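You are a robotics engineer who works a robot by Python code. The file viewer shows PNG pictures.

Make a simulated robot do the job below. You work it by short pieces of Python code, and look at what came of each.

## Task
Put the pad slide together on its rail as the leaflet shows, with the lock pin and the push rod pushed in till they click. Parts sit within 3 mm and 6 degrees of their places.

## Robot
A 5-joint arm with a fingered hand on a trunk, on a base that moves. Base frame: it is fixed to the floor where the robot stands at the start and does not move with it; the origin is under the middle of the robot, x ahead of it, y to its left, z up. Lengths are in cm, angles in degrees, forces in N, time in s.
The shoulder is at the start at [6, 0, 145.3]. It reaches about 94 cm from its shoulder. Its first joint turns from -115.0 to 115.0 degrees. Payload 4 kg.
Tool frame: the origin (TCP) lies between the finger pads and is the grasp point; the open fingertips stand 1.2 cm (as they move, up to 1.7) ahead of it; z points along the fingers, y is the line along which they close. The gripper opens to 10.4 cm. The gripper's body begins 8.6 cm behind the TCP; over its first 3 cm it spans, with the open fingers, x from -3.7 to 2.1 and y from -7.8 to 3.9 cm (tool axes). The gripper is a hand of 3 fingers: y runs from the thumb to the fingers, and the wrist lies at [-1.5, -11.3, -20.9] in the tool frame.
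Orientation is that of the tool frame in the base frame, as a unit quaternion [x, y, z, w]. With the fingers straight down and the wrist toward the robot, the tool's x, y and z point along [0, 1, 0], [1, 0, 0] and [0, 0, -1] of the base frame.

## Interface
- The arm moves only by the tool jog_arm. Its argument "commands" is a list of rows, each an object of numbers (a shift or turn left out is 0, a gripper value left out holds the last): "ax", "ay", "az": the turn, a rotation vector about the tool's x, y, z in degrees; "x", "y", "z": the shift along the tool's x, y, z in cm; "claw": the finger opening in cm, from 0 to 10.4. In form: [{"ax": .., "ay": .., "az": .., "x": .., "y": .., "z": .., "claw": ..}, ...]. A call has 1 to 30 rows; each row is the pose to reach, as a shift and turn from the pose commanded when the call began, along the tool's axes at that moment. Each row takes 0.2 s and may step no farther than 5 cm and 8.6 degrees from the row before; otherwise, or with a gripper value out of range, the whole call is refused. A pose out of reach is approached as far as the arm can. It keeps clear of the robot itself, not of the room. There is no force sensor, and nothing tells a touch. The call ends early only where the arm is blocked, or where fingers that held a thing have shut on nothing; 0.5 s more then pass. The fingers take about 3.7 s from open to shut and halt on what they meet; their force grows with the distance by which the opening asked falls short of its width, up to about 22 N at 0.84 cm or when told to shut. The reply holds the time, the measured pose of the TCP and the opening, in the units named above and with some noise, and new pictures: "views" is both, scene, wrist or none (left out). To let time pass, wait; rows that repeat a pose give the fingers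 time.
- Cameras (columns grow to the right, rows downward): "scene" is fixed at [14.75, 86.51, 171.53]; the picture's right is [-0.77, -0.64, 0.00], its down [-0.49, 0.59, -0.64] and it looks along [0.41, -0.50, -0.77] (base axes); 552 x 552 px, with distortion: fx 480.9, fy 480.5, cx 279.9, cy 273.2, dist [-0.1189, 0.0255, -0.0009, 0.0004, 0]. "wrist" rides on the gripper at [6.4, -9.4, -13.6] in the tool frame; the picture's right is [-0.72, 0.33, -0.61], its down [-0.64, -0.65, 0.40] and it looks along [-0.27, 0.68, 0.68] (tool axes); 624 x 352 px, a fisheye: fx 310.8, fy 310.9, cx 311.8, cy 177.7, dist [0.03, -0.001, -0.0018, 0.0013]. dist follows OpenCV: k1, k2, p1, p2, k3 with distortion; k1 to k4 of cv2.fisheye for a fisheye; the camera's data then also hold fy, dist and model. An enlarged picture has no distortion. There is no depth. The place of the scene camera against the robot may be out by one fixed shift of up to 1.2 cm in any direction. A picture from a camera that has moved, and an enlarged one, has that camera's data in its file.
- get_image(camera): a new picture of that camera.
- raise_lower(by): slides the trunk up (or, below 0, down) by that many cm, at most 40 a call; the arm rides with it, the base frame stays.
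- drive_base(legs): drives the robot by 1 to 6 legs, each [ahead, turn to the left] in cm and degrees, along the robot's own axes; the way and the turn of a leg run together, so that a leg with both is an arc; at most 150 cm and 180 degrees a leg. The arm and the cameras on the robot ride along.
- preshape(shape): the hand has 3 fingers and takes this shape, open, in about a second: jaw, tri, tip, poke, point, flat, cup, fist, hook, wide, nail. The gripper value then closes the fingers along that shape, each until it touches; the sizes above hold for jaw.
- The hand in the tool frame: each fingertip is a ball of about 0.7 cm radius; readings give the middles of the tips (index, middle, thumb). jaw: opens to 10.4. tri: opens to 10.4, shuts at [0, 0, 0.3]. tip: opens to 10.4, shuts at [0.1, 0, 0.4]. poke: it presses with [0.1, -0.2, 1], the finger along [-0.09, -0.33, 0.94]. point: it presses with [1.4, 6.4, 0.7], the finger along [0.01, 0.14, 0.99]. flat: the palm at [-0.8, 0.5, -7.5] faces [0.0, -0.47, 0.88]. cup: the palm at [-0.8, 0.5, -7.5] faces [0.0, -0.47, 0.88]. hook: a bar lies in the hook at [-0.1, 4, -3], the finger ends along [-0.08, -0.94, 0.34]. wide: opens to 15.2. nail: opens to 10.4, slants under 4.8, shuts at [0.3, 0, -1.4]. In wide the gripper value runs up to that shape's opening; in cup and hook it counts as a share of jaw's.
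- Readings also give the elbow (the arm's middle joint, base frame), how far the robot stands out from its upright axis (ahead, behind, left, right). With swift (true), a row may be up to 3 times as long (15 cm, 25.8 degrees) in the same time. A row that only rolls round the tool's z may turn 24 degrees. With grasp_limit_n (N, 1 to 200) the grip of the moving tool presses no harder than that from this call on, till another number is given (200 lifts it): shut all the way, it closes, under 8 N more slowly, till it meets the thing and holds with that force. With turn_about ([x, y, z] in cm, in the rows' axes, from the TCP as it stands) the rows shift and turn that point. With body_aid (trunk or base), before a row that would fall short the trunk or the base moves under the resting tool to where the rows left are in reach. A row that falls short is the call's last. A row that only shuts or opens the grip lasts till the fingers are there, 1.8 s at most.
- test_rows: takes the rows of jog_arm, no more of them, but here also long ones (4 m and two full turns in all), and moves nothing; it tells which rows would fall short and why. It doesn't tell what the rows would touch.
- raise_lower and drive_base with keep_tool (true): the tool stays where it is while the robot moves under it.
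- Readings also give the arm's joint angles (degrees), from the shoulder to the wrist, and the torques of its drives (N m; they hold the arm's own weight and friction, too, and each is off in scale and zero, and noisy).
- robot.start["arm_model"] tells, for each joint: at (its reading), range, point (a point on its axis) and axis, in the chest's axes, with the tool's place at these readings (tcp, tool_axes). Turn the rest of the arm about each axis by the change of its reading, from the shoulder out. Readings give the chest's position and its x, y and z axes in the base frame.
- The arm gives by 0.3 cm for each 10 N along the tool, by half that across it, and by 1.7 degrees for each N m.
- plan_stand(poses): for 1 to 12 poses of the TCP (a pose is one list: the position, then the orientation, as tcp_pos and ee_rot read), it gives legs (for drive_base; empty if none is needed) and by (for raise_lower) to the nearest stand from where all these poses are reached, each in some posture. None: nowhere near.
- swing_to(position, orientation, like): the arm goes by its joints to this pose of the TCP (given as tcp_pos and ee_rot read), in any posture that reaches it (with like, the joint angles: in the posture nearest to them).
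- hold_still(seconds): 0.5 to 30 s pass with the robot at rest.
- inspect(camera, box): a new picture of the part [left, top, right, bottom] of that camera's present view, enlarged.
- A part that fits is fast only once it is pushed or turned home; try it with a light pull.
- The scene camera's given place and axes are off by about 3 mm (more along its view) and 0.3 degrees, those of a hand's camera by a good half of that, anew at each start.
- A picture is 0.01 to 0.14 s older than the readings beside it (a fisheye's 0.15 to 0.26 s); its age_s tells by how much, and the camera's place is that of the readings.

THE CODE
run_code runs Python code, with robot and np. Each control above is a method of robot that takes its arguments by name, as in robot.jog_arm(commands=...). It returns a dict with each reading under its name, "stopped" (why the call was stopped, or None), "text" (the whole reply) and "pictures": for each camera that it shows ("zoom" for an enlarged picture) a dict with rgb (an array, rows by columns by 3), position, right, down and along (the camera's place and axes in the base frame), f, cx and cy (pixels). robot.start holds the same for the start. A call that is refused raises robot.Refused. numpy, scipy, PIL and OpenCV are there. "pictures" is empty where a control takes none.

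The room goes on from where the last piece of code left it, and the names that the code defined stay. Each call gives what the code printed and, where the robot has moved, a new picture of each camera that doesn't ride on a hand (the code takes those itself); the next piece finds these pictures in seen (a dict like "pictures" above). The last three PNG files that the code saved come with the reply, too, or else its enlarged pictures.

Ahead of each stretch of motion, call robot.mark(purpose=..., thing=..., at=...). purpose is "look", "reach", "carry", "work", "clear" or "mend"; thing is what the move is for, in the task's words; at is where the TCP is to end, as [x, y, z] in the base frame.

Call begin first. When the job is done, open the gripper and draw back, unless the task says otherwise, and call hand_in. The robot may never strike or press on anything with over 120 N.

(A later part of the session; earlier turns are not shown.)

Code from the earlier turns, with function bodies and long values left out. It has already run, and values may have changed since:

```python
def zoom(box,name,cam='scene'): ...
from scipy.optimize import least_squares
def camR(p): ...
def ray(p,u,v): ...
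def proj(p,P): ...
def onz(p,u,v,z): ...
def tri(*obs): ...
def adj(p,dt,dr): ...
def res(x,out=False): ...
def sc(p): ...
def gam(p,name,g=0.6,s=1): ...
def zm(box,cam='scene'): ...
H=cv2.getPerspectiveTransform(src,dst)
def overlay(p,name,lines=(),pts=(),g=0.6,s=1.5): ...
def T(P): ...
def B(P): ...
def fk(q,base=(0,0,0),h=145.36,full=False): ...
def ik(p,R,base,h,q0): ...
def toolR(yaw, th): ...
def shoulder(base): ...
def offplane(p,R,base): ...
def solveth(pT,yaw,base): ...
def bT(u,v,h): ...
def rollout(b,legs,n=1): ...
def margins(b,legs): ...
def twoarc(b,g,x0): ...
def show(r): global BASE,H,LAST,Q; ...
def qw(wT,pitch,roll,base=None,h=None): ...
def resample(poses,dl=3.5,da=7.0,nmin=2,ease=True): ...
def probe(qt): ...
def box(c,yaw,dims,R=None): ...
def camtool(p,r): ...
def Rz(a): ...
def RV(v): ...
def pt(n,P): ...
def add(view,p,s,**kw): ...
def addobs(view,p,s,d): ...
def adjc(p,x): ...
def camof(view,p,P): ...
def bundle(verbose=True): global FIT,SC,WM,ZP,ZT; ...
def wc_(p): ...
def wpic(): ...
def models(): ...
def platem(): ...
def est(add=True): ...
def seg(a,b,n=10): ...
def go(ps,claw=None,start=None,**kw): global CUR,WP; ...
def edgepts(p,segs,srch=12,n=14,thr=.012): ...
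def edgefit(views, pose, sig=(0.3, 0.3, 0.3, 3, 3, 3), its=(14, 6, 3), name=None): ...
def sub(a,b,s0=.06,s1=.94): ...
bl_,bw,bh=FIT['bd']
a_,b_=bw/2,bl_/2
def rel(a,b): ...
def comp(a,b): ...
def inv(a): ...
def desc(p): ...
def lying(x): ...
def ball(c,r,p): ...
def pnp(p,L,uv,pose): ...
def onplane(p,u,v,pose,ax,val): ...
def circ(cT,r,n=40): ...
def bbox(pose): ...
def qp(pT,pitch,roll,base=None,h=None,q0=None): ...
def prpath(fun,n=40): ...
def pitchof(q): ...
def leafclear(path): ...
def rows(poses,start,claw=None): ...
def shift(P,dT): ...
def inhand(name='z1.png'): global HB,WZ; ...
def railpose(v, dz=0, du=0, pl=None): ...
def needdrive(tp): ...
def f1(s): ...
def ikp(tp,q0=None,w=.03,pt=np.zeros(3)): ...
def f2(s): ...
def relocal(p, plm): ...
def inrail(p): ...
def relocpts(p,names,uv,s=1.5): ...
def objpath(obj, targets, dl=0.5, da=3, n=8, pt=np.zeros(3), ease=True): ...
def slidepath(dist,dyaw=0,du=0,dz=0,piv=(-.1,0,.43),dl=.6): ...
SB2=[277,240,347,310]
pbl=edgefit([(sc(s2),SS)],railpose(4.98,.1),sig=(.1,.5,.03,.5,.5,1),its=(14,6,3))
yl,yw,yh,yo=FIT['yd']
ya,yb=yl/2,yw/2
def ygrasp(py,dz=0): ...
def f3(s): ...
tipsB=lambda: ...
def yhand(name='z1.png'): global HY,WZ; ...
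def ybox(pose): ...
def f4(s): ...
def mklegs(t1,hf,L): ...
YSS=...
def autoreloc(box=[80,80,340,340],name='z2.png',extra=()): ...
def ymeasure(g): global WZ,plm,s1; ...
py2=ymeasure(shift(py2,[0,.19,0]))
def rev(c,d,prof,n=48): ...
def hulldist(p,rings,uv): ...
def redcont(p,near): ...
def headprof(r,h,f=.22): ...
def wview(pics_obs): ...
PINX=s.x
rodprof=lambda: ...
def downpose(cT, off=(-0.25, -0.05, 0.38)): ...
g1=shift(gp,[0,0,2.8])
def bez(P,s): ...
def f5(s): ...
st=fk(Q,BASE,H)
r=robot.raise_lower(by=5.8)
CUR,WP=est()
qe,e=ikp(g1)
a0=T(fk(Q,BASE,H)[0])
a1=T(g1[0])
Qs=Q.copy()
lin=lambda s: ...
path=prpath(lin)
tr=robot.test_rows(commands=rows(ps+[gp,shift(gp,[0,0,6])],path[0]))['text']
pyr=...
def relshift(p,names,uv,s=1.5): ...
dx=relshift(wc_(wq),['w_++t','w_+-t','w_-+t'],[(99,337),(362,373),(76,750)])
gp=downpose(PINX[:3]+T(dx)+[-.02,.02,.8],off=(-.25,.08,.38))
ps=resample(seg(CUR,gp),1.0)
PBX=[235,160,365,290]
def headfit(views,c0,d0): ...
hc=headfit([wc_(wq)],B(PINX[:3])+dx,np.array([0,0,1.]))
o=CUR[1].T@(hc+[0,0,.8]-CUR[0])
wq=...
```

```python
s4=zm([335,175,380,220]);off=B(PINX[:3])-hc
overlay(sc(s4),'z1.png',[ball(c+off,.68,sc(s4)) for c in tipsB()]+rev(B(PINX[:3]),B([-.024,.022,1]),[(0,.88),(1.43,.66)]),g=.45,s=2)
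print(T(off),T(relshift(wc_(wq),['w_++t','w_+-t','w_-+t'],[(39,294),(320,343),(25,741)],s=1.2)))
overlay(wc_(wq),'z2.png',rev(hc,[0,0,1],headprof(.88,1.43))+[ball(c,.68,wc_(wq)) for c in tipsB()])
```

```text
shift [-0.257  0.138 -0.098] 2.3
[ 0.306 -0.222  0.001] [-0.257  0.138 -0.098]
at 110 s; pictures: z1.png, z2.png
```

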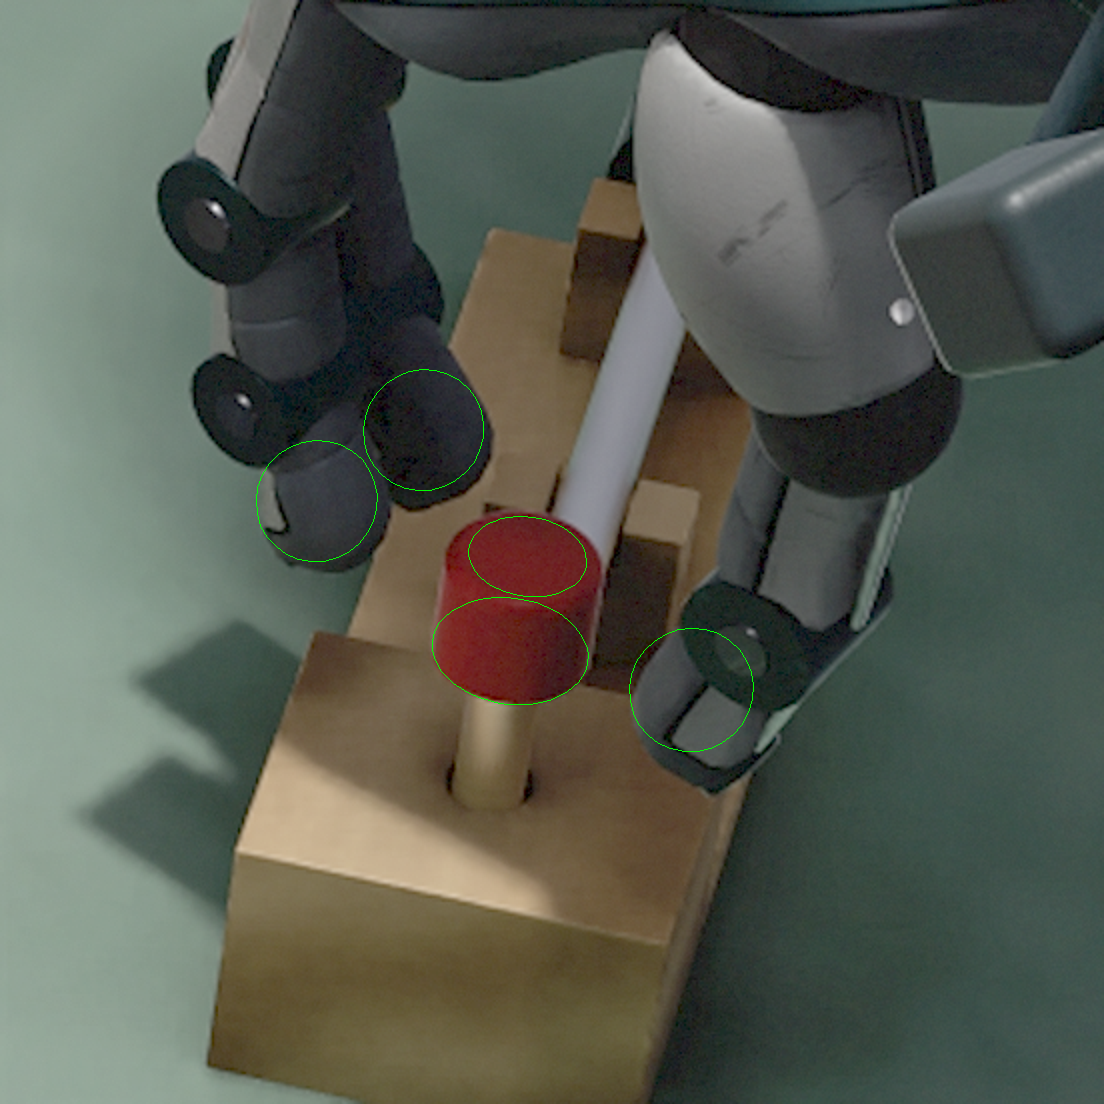

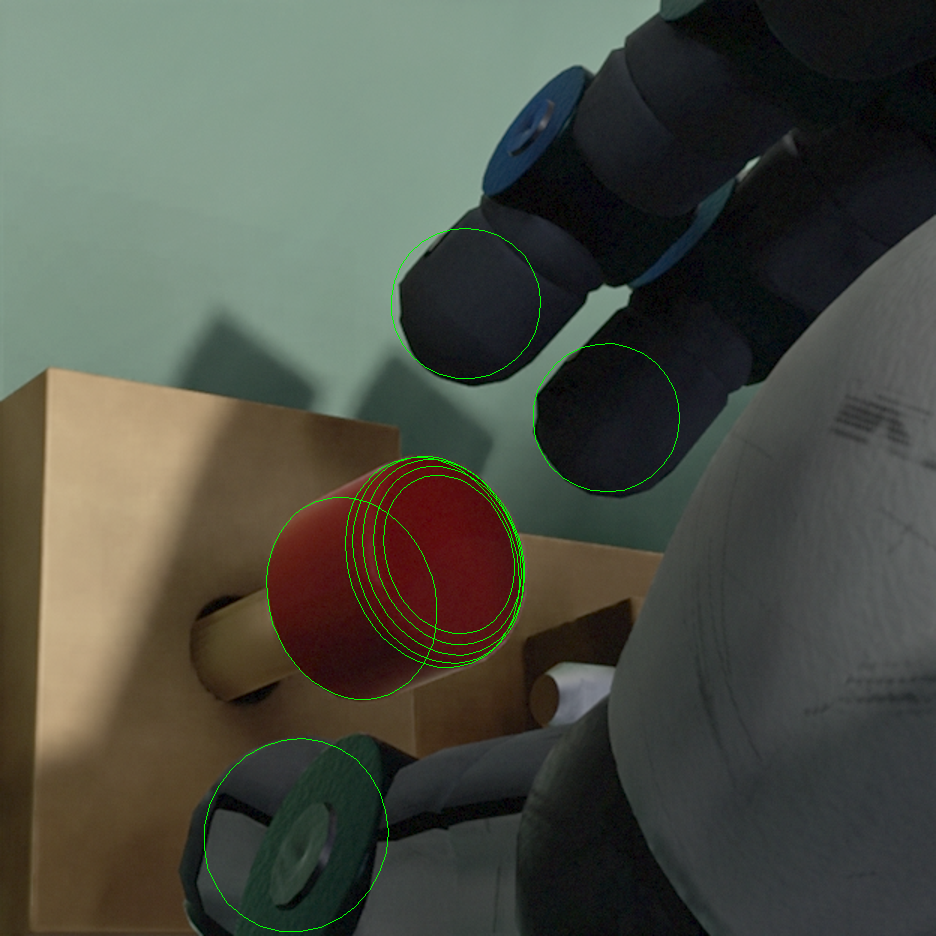

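```python
g=comp(CUR,(np.array([.1,0,.15]),np.eye(3)))
go([g]*9,claw=0)
wq=zm(PBX,'wrist');gam(wq,'z2.png',.5,1.5);s4=zm([335,175,380,220]);gam(s4,'z3.png',.5,1.5)
```

```text
t 111.8 stop None | tcpT [ 57.771 -19.872  84.7  ] fkT [ 57.694 -19.885  84.707] open 1.11 | baseT [ 26.136  -1.671 146.96 ] -76.99 [25.71, 5.16, -61.7]
  q [-52.1  96.8 108.8 -62.5  -0.1] tau [ -0.55 -14.69   1.94  -0.64   0.12] tips [[0.52, 1.21, 0.42], [-1.08, 1.15, 0.32], [0.04, -1.18, 0.2]] yT [ 0.909 -0.418 -0.003] zT [-0.003  0.001 -1.   ]
["joints allow a turn about the tool's z of: [0.0, 0.0]"]
  estT [ 57.451 -19.718  84.724] y [ 0.907 -0.421 -0.004] z [-0.004  0.001 -1.   ]
at 112 s; pictures: scene, z2.png, z3.png
```

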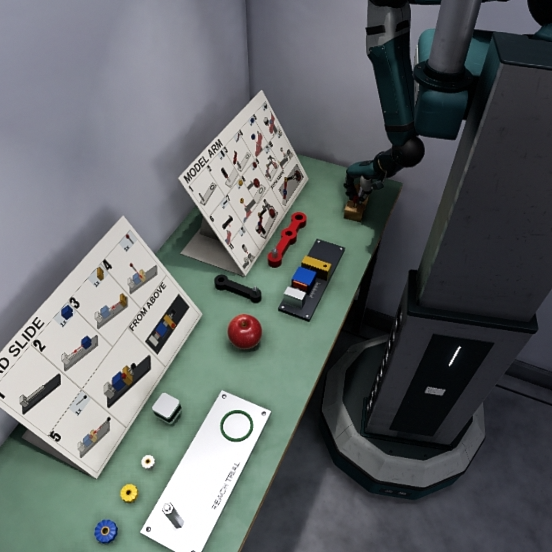

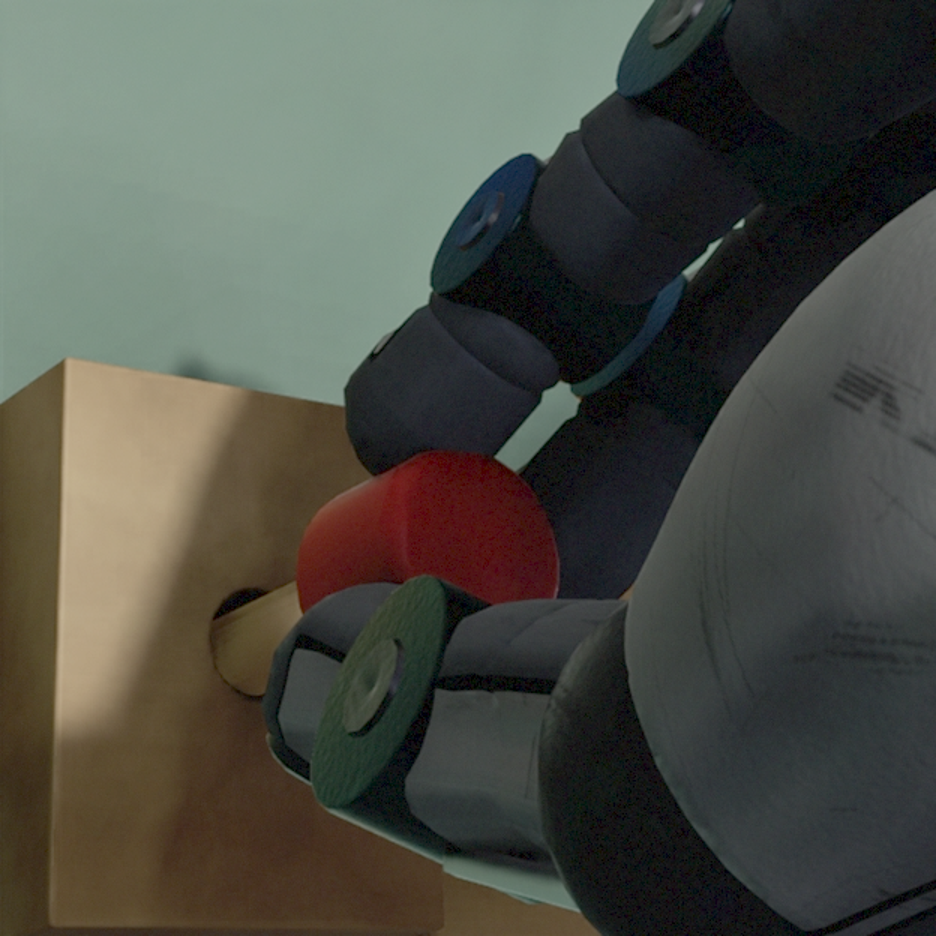

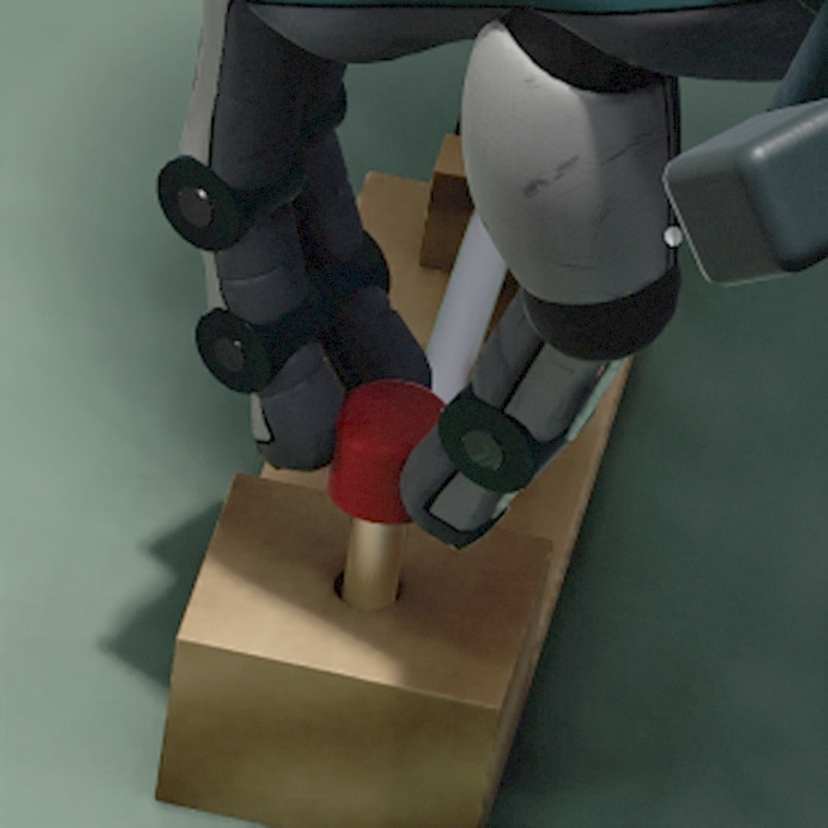

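```python
def redc(p):
    a=p['rgb'].astype(float);m=(a[...,0]>1.9*a[...,1]+6)&(a[...,0]>1.7*a[...,2]+6);m[:200]=0;m[500:]=0;m[:,450:]=0;y,x=np.nonzero(m);return np.array([x.mean(),y.mean(),len(x)])
c0=redc(wq)
robot.mark(purpose='carry',thing='lock pin',at=[float(a) for a in railpose(0,10.3,-3.41)[0]])
go([shift(CUR,[0,0,z]) for z in(.25,.7,1.3,1.9,2.3)]);wq=zm(PBX,'wrist');c1=redc(wq);print(c0,c1);gam(wq,'z1.png',.5,1.2)
if np.linalg.norm((c1-c0)[:2])<12:
    go([shift(CUR,[0,0,z]) for z in(.5,1.3,2.1,2.7,3.,3.)])
wq=zm([215,170,345,300],'wrist');gam(wq,'z2.png',.5,1.5);s4=zm([335,160,390,215]);gam(s4,'z3.png',.5,2)
```

```text
t 113.1 stop None | tcpT [ 57.762 -19.714  86.88 ] fkT [ 57.695 -19.764  86.982] open 1.05 | baseT [ 26.134  -1.681 146.96 ] -76.99 [25.71, 5.16, -61.7]
  q [-52.3  93.2 113.2 -63.3   0. ] tau [  0.09 -15.14   1.88  -0.58   0.14] tips [[0.52, 1.21, 0.42], [-1.08, 1.15, 0.32], [0.03, -1.2, 0.28]] yT [ 0.909 -0.418 -0.002] zT [-0.001  0.002 -1.   ]
["joints allow a turn about the tool's z of: [0.0, 0.0]"]
  estT [ 57.549 -19.608  87.07 ] y [ 0.909 -0.417 -0.002] z [-0.001  0.001 -1.   ]
[  288.4     354.683 12909.   ] [  285.736   354.019 12224.   ]
t 114.5 stop None | tcpT [ 57.677 -19.608  89.94 ] fkT [ 57.611 -19.726  89.954] open 1.05 | baseT [ 26.134  -1.681 146.96 ] -76.99 [25.71, 5.16, -61.7]
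  q [-52.3  88.4 118.7 -63.9   0. ] tau [  0.07 -15.97   2.55  -0.71   0.11] tips [[0.52, 1.21, 0.42], [-1.08, 1.15, 0.32], [0.03, -1.2, 0.28]] yT [ 0.909 -0.418 -0.004] zT [-0.004  0.003 -1.   ]
["joints allow a turn about the tool's z of: [0.0, 0.0]"]
  estT [ 57.508 -19.537  89.986] y [ 0.909 -0.417 -0.003] z [-0.003  0.002 -1.   ]
at 114 s; pictures: scene, z1.png, z2.png, z3.png
```

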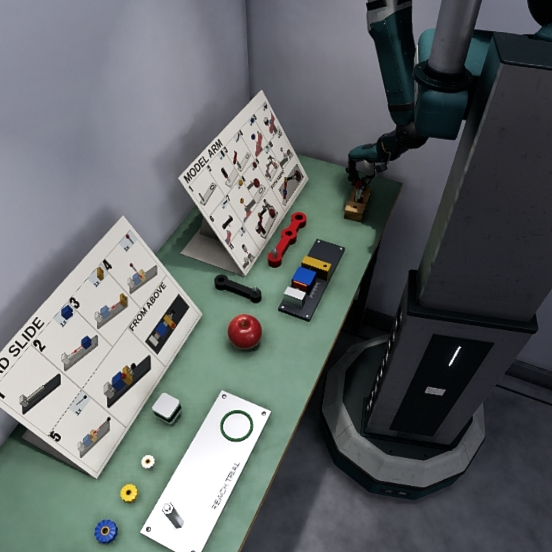

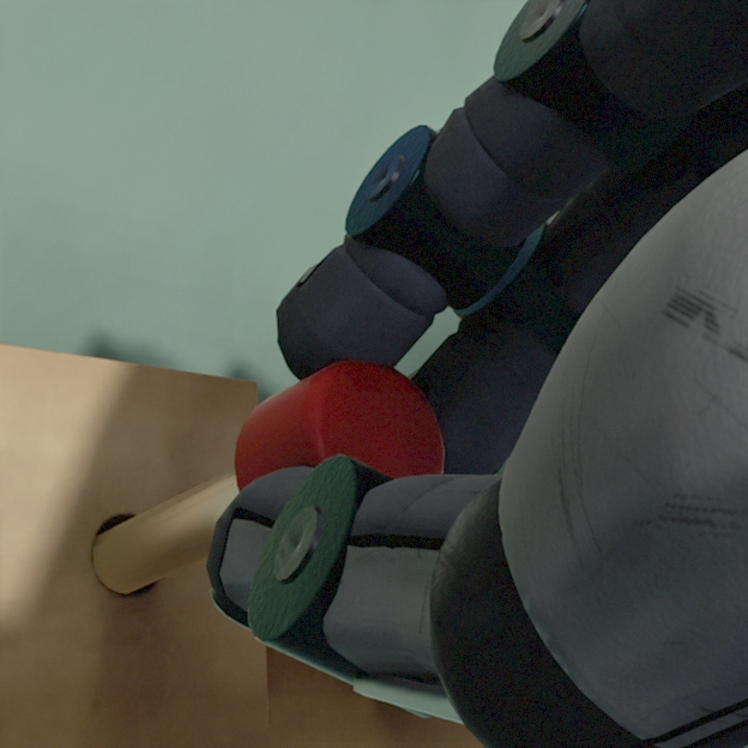

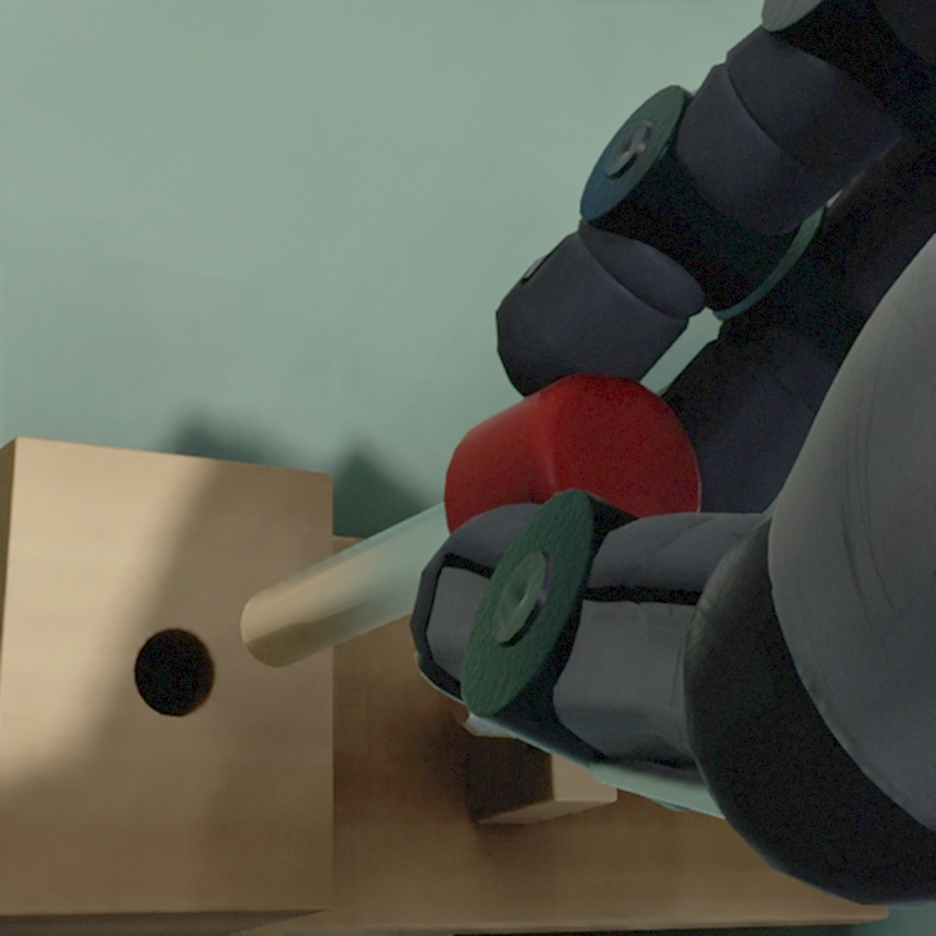

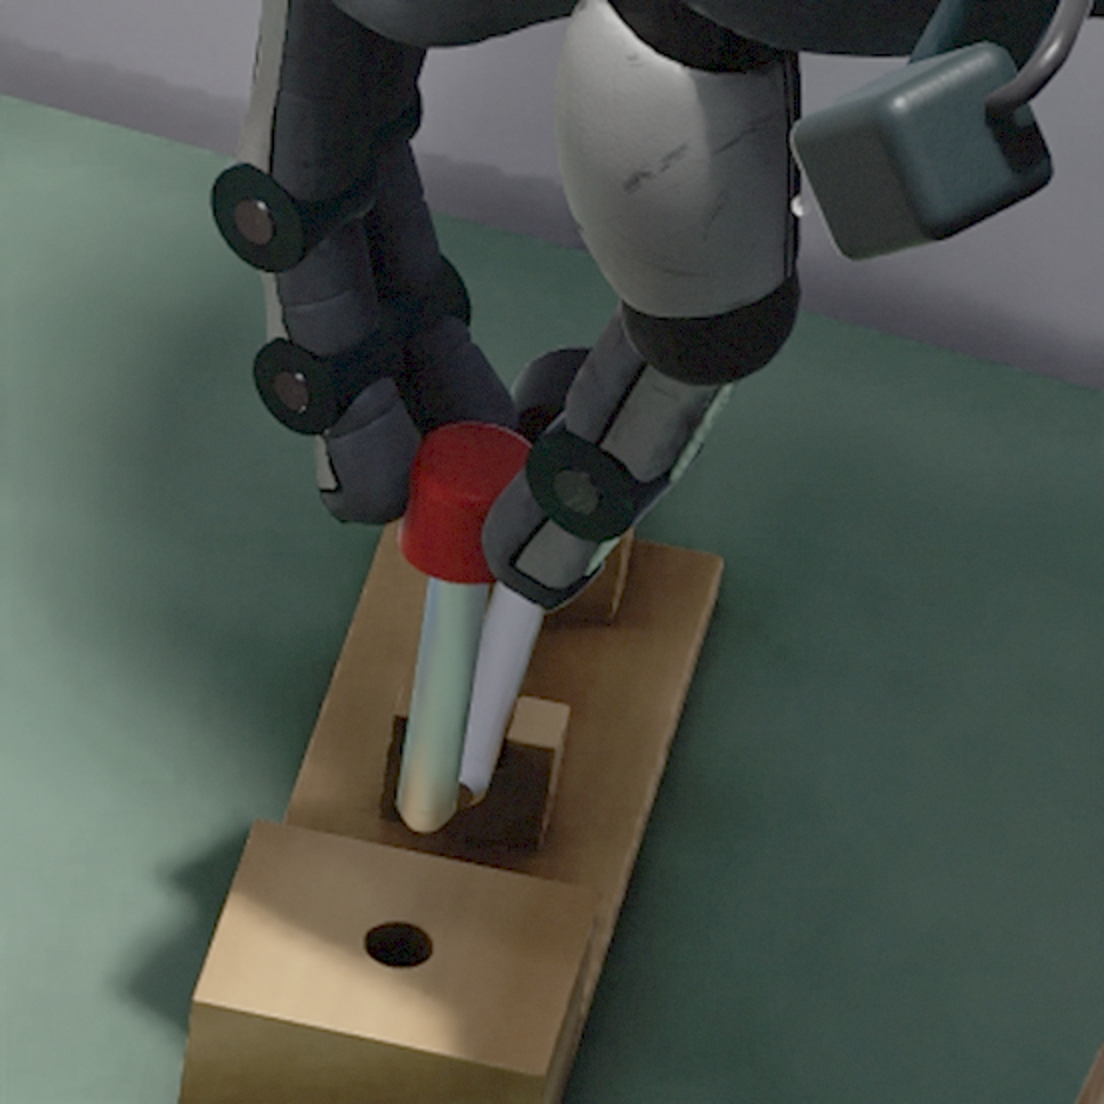

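```python
def px(uv,s):return (np.array(uv,float)+.5)/s-.5
def moved(p,dx):q=dict(p);q['position']=p['position']-dx;return q
shaftprof=lambda L:[(0,.4),(-L+.45,.4),(-L,.22)]
def pinfit(data,c0,L0=4.9,sL=.5,d0=(0,0)):
    def f(x):
        c=c0+x[:3];d=B([x[3],x[4],1]);r=[]
        for p,sh,hd in data:
            if len(sh):r.append(hulldist(p,rev(c,d,shaftprof(x[5])),sh))
            if len(hd):r.append(hulldist(p,rev(c,d,headprof(.885,1.43)),hd))
        return np.r_[np.concatenate(r),x[:3]/1.,(x[3:5]-d0)/.1,(x[5]-L0)/sL]
    s=least_squares(f,[0,0,0,*d0,L0]);x=s.x;d=B([x[3],x[4],1]);d/=np.linalg.norm(d);print('  pinfit',T(c0+x[:3]),'tilt',np.degrees(x[3:5]),'L',x[5].round(2),'res',np.abs(s.fun).max().round(1),'sd',np.sqrt(np.diag(np.linalg.inv(s.jac.T@s.jac))))
    return c0+x[:3],d,x[5]
dx=relshift(wc_(wq),['w_++t','w_+-t','w_--t'],[(17,437),(333,474),(333,909)])
c,d,LP=pinfit([(moved(wc_(wq),dx),px([(443,503),(350,548),(262,590),(241,625),(252,655),(282,666),(350,640),(410,613)],1.5),px([(446,490),(465,437),(520,401),(580,375),(640,384),(690,445),(699,500)],1.5)),
 (sc(s4),px([(427,585),(413,690),(399,790),(425,832),(458,805),(474,690),(488,590)],2),px([(400,535),(412,465),(440,429),(480,423),(520,436),(430,575),(470,583)],2))],B(PINX[:3]+[0,0,5.3]))
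HC=CUR[1].T@(c+dx-CUR[0]);HD=CUR[1].T@d;print(HC,HD)
def pinq(tip,d=np.array([0,0,1.]),q0=None):
    def f(q):
        p,R=fk(q,BASE,H);return np.r_[p+R@(HC-HD*LP)-tip,(R@HD-d)*20]
    s=least_squares(f,Q if q0 is None else q0);assert s.cost<1e-5;return s.x
HOLE=comp(pyr,(np.array([-ya+yo,0,yh]),np.eye(3)))[0];print(T(HOLE))
qe=pinq(HOLE+[0,0,.8]);print(qe)
a0=T(fk(Q,BASE,H)[0]);a1=T(fk(qe,BASE,H)[0]);Qs=Q.copy()
path=prpath(lin);ps=resample(path,2.2,4.5);print(len(ps),a0,a1)
tr=robot.test_rows(commands=rows(ps,path[0]))['text'];print(tr)
if tr.startswith('every') and 4.4<LP<5.3:
    go(ps+ps[-1:],start=path[0])
    wq=zm([215,170,345,300],'wrist');gam(wq,'z2.png',.5,1.5);s4=zm([305,222,360,277]);gam(s4,'z3.png',.5,2);gam(WP,'z1.png',.7,2)
```

```text
shift [-0.215  0.28   0.386] 0.5
  pinfit [ 57.566 -19.828  88.705] tilt [ 0.349 -0.554] L 4.86 res 2.4 sd [0.018 0.018 0.031 0.005 0.009 0.072]
[-0.076 -0.135  0.895] [-0.006  0.006 -1.   ]
[57.346  5.236 83.134]
[-97.672  89.052 118.126 -64.519  -0.531]
  qmin [-97.672  88.4   118.126 -68.426  -0.531] qmax [-52.3    90.482 120.891 -63.9     0.   ]
14 [ 57.611 -19.726  89.954] [57.438  5.358 89.685]
every row is in reach
fingertips at the last pose, as now bent (base frame): [[54.7, 21.5, 89.3], [55.6, 20.1, 89.3], [53.1, 19.6, 89.3]]
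t 118.1 stop None | tcpT [57.539  5.362 89.54 ] fkT [57.554  5.349 89.611] open 1.1 | baseT [ 26.136  -1.671 146.96 ] -76.99 [25.71, 5.16, -61.7]
  q [-97.6  89.3 117.9 -64.9  -0.8] tau [  0.19 -15.26   1.9   -0.65   0.1 ] tips [[0.52, 1.21, 0.42], [-1.09, 1.1, 0.36], [0.12, -1.31, 0.34]] yT [0.932 0.362 0.012] zT [ 0.014 -0.005 -1.   ]
["joints allow a turn about the tool's z of: [0.0, 0.0]"]
  estT [57.393  5.449 89.673] y [0.932 0.362 0.011] z [ 0.013 -0.003 -1.   ]
at 118 s; pictures: scene, z2.png, z3.png, z1.png
```

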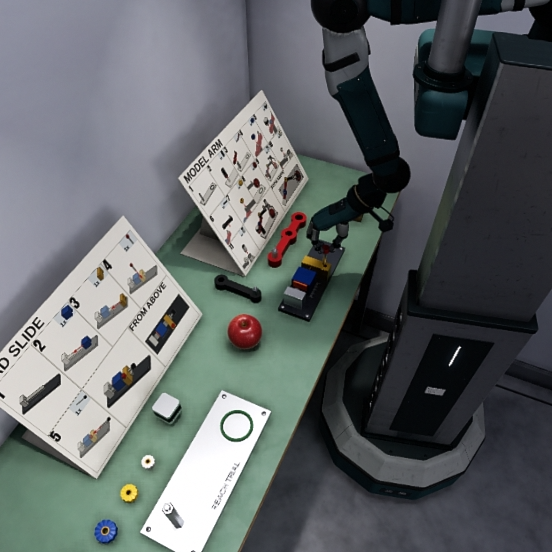

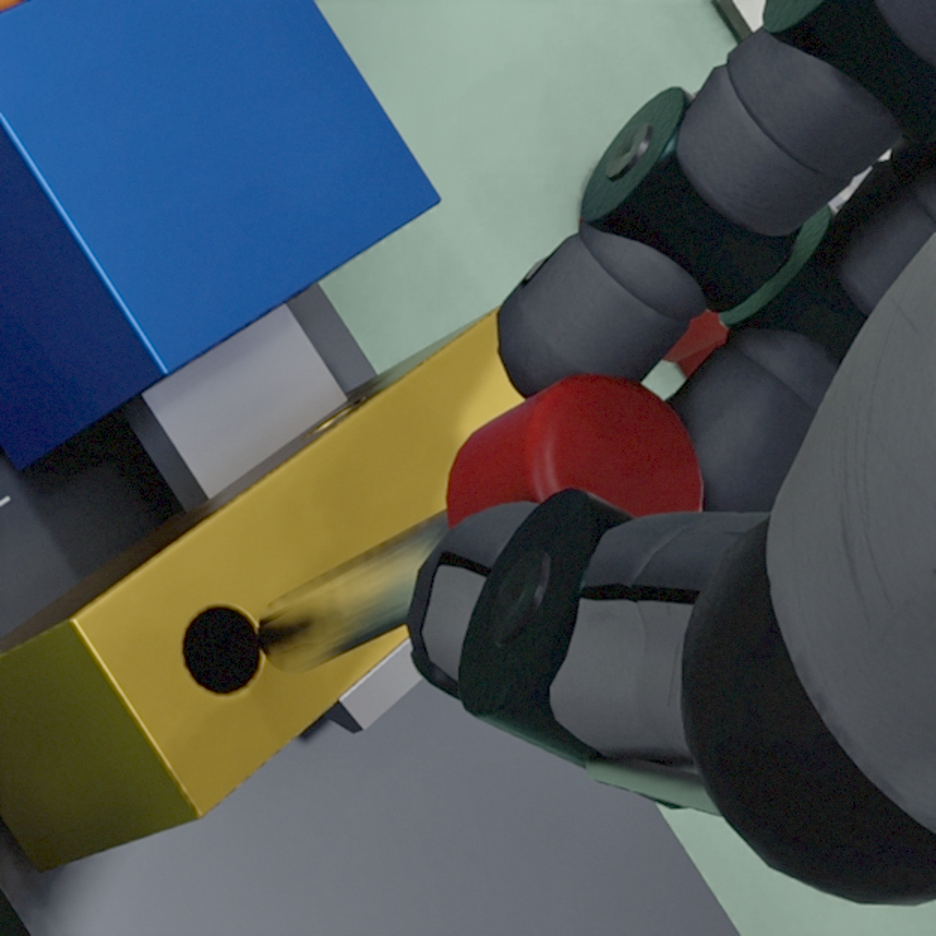

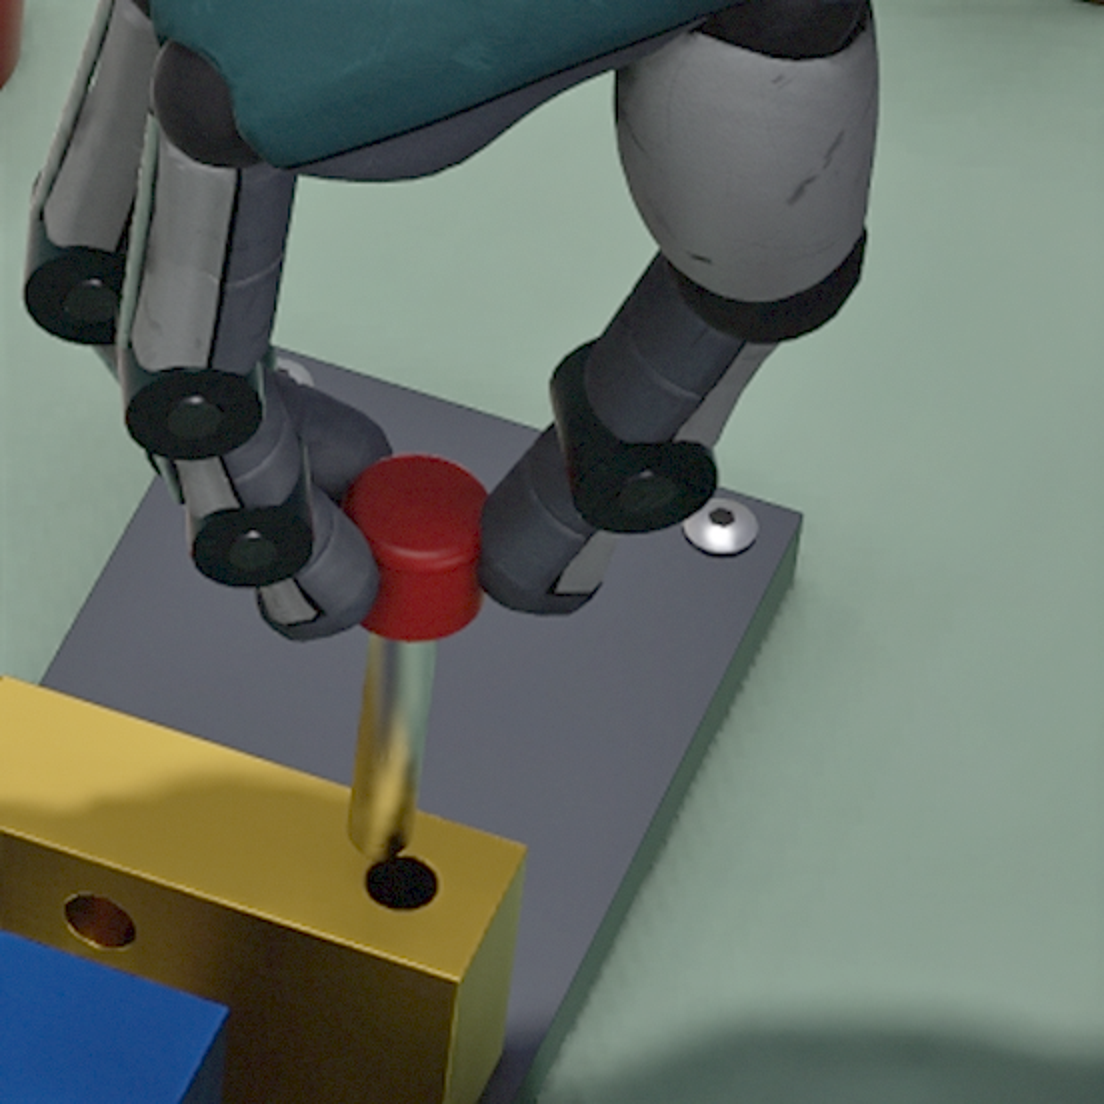

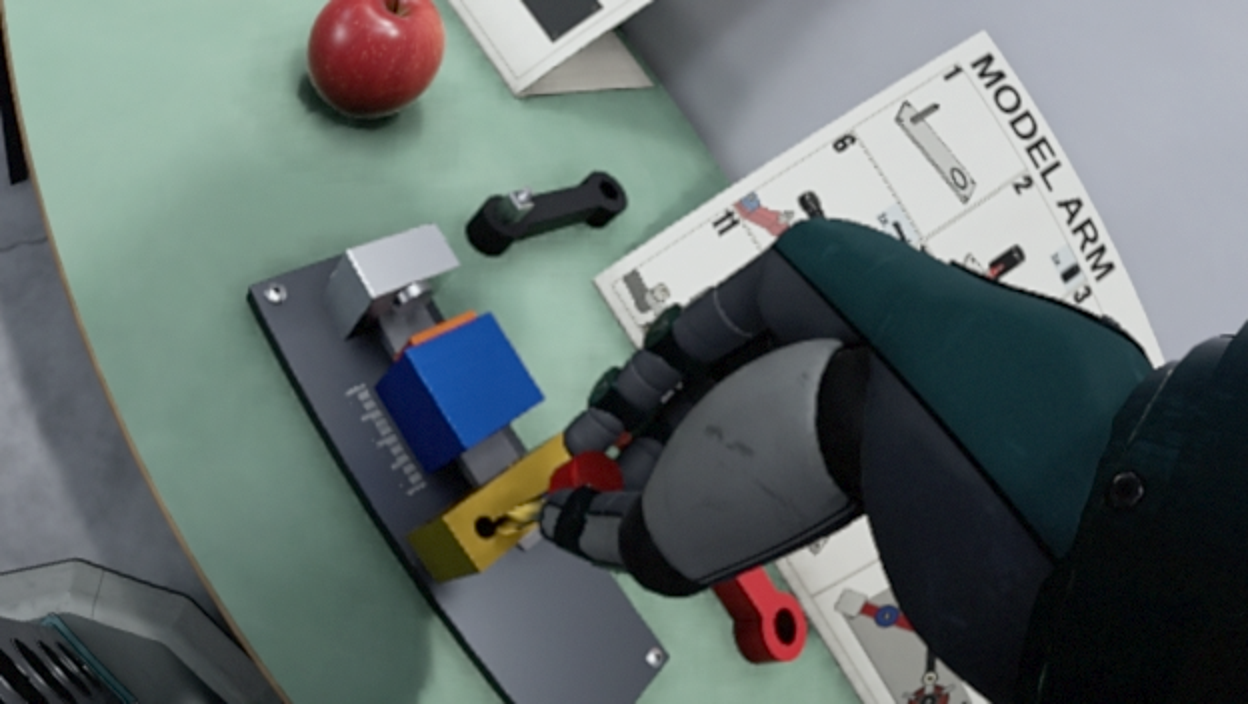

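```python
def shiftpts(p,X,uv,sg=.3):
    r=least_squares(lambda x:np.r_[(proj(p,np.array(X)+x)-uv).ravel(),x/sg],np.zeros(3));print('  shift',T(r.x),np.abs(r.fun[:-3]).max().round(1));return r.x
W=lambda pose,l:pose[0]+pose[1]@np.array(l,float)
dx=shiftpts(wc_(wq),[HOLE,HOLE,HOLE,W(pyr,[-ya,yb,yh]),W(pyr,[-ya,-yb,yh]),W(pyr,[-ya,-yb,0]),W(pbl,[a_,-b_,bh]),W(pbl,[-a_,-b_,bh])],px([(221,650)]*3+[(73,621),(199,818),(42,871),(441,200),(166,374)],1.5))
ds=shiftpts(sc(s4),[HOLE],px([(402,882)],2),.05)
c,d,LP=pinfit([(moved(wc_(wq),dx),px([(445,511),(360,554),(285,594),(258,630),(268,658),(300,671),(350,650),(404,626)],1.5),px([(448,495),(467,440),(524,402),(580,375),(640,383),(692,447),(702,500)],1.5)),
 (moved(sc(s4),ds),px([(370,640),(360,735),(349,825),(378,861),(412,838),(424,745),(435,645)],2),px([(346,500),(372,467),(415,455),(455,464),(484,492),(480,605),(450,633),(410,640),(375,632)],2))],HOLE+[0,0,5.6],LP,.05)
print('tip-hole',T(c-d*LP-HOLE));HC=CUR[1].T@(c+dx-CUR[0]);HD=CUR[1].T@d;print(HC,HD)
overlay(moved(sc(s4),ds),'z1.png',rev(c,d,shaftprof(LP)+[(0,.885)])+rev(HOLE,[0,0,1],[(0,.46)]),s=2)
```

```text
shift [-0.066  0.117  0.102] 2.1
  shift [-0.012 -0.018  0.012] 0.2
  pinfit [57.704  5.129 88.257] tilt [-0.476  1.672] L 4.86 res 4.1 sd [0.01  0.005 0.014 0.004 0.002 0.029]
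tip-hole [ 0.398 -0.249  0.264]
[-0.268  0.141  1.317] [ 0.023  0.014 -1.   ]
at 118 s; pictures: z1.png
```

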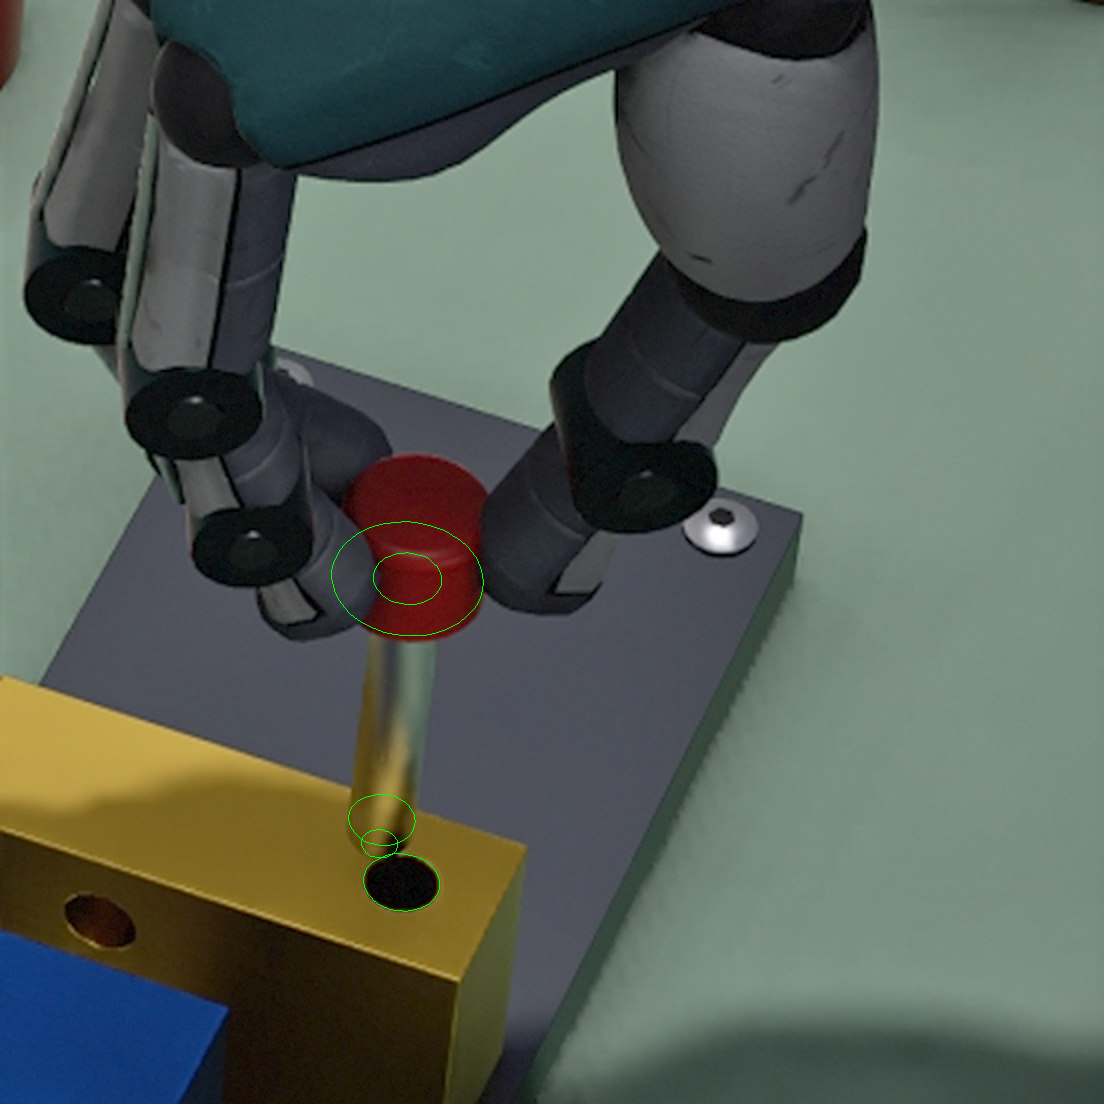

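```python
def pinmove(deltas,straighten=True,n=6):
    st=fk(Q,BASE,H);t0=st[0]+st[1]@(HC-HD*LP);d0=st[1]@HD;d1=d0+(np.array([0,0,1.])-d if straighten else 0);d1/=np.linalg.norm(d1)
    return st,[fk(pinq(t0+B(dl),d1),BASE,H) for dl in deltas]
e=T(c-d*LP-HOLE)
st,ps=pinmove([[-e[0]*.6,-e[1]*.6,0],[-e[0]*.95,-e[1]*.97,-.12]])
go(ps+ps[-1:]*2,start=st)
wq=zm([222,215,312,305],'wrist');gam(wq,'z2.png',.6,1.5);s4=zm([308,240,344,276]);gam(s4,'z3.png',.6,1.5)
```

```text
t 119.0 stop None | tcpT [57.152  5.653 89.51 ] fkT [57.115  5.454 89.465] open 1.08 | baseT [ 26.146  -1.674 146.96 ] -76.99 [25.71, 5.16, -61.7]
  q [-97.7  89.8 118.  -65.3   2.5] tau [  0.12 -15.71   2.43  -0.62  -0.01] tips [[0.52, 1.21, 0.42], [-1.05, 1.16, 0.45], [0.12, -1.31, 0.34]] yT [0.948 0.319 0.009] zT [ 0.001  0.027 -1.   ]
["joints allow a turn about the tool's z of: [0.0, 0.0]"]
  estT [57.083  5.622 89.459] y [0.947 0.32  0.009] z [-0.    0.03 -1.  ]
at 119 s; pictures: scene, z2.png, z3.png
```

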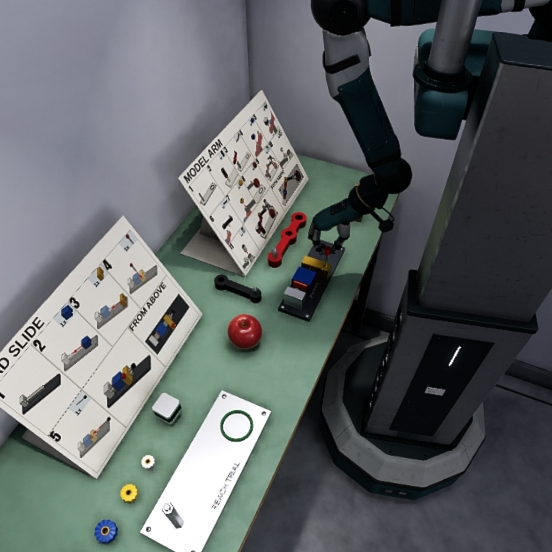

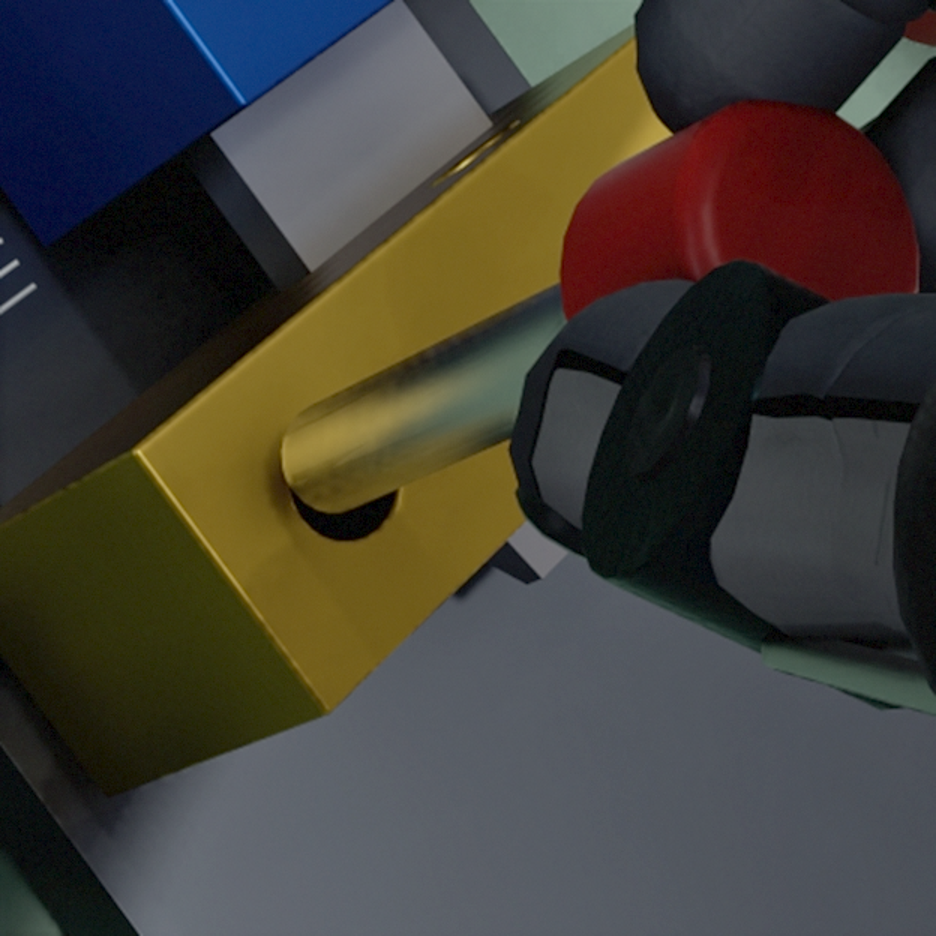

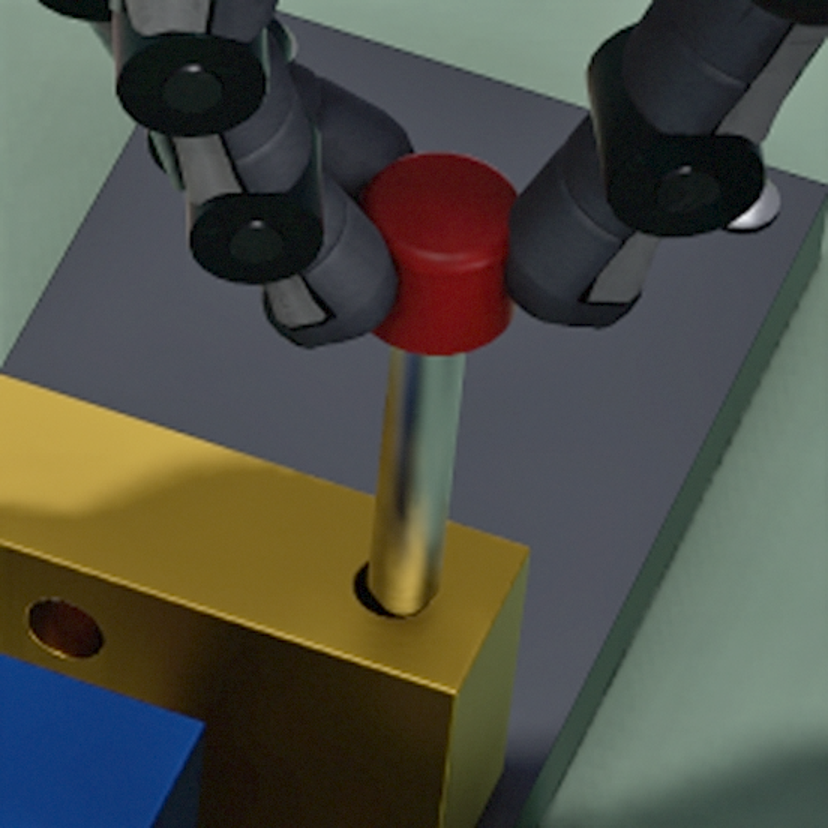

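```python
dx=shiftpts(wc_(wq),[W(pyr,[-ya,yb,yh]),W(pyr,[-ya,-yb,yh]),W(pyr,[-ya,-yb,0]),W(pbl,[-a_,-b_,bh])],px([(135,450),(329,713),(110,797),(246,104)],1.5))
ds=shiftpts(sc(s4),[W(pyr,[-ya,yb,yh]),W(pyr,[-ya,-yb,yh])],px([(456,692),(529,547)],1.5),.05)
c,d,LP=pinfit([(moved(wc_(wq),dx),px([(558,284),(430,349),(305,409),(281,455),(295,494),(333,514),(420,478),(508,440)],1.5),px([(561,265),(592,185),(668,139),(750,100),(835,113),(900,190),(919,275)],1.5)),
 (moved(sc(s4),ds),px([(390,352),(378,470),(368,578),(403,616),(440,588),(452,470),(465,356)],1.5),px([(362,198),(395,163),(440,152),(485,163),(515,190),(512,315),(480,347),(437,354),(395,346)],1.5))],HOLE+[0,0,5.1],LP,.1)
print('tip-hole',T(c-d*LP-HOLE));HC=CUR[1].T@(c+dx-CUR[0]);HD=CUR[1].T@d;print(HC,HD)
overlay(moved(wc_(wq),dx),'z1.png',rev(c,d,shaftprof(LP)+[(0,.885)])+rev(HOLE,[0,0,1],[(0,.46)]),s=1.5)
```

```text
shift [-0.008  0.103  0.213] 1.7
  shift [-0.021 -0.02   0.013] 0.5
  pinfit [57.207  5.387 88.076] tilt [ 0.758 -1.318] L 4.91 res 3.0 sd [0.007 0.004 0.011 0.003 0.002 0.026]
tip-hole [-0.205  0.264  0.035]
[-0.194  0.057  1.167] [ 0.002  0.014 -1.   ]
at 119 s; pictures: z1.png
```

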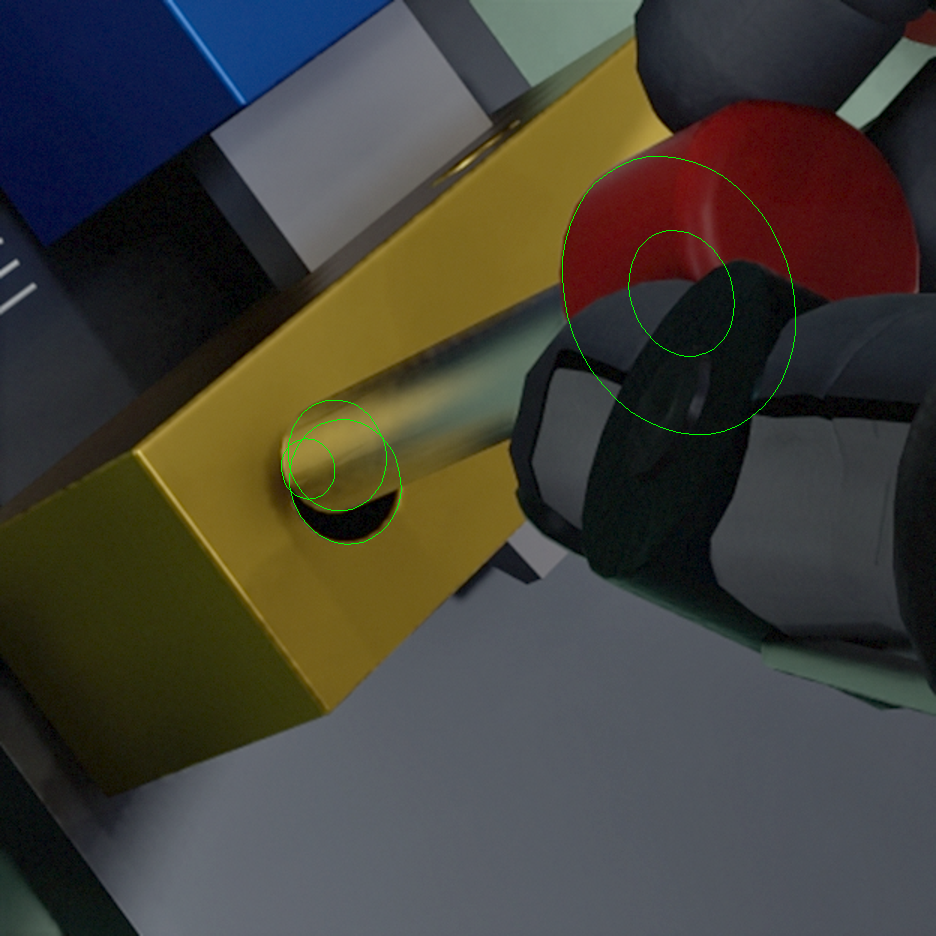

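```python
st,ps=pinmove([[.14,-.2,.02]],straighten=False)
go(ps*3,start=st)
wq=zm([222,215,312,305],'wrist');gam(wq,'z2.png',.6,1.5);s4=zm([308,240,344,276]);gam(s4,'z3.png',.6,1.5)
```

```text
t 119.7 stop None | tcpT [57.324  5.41  89.52 ] fkT [57.242  5.316 89.555] open 1.08 | baseT [ 26.139  -1.661 146.96 ] -76.99 [25.71, 5.16, -61.7]
  q [-97.4  89.6 118.1 -65.2   2.2] tau [  0.19 -15.54   2.45  -0.66   0.08] tips [[0.52, 1.21, 0.42], [-1.05, 1.16, 0.45], [0.12, -1.31, 0.34]] yT [0.948 0.319 0.009] zT [ 0.001  0.027 -1.   ]
["joints allow a turn about the tool's z of: [0.0, 0.0]"]
  estT [57.259  5.401 89.507] y [0.948 0.319 0.009] z [ 0.001  0.026 -1.   ]
at 120 s; pictures: scene, z2.png, z3.png
```

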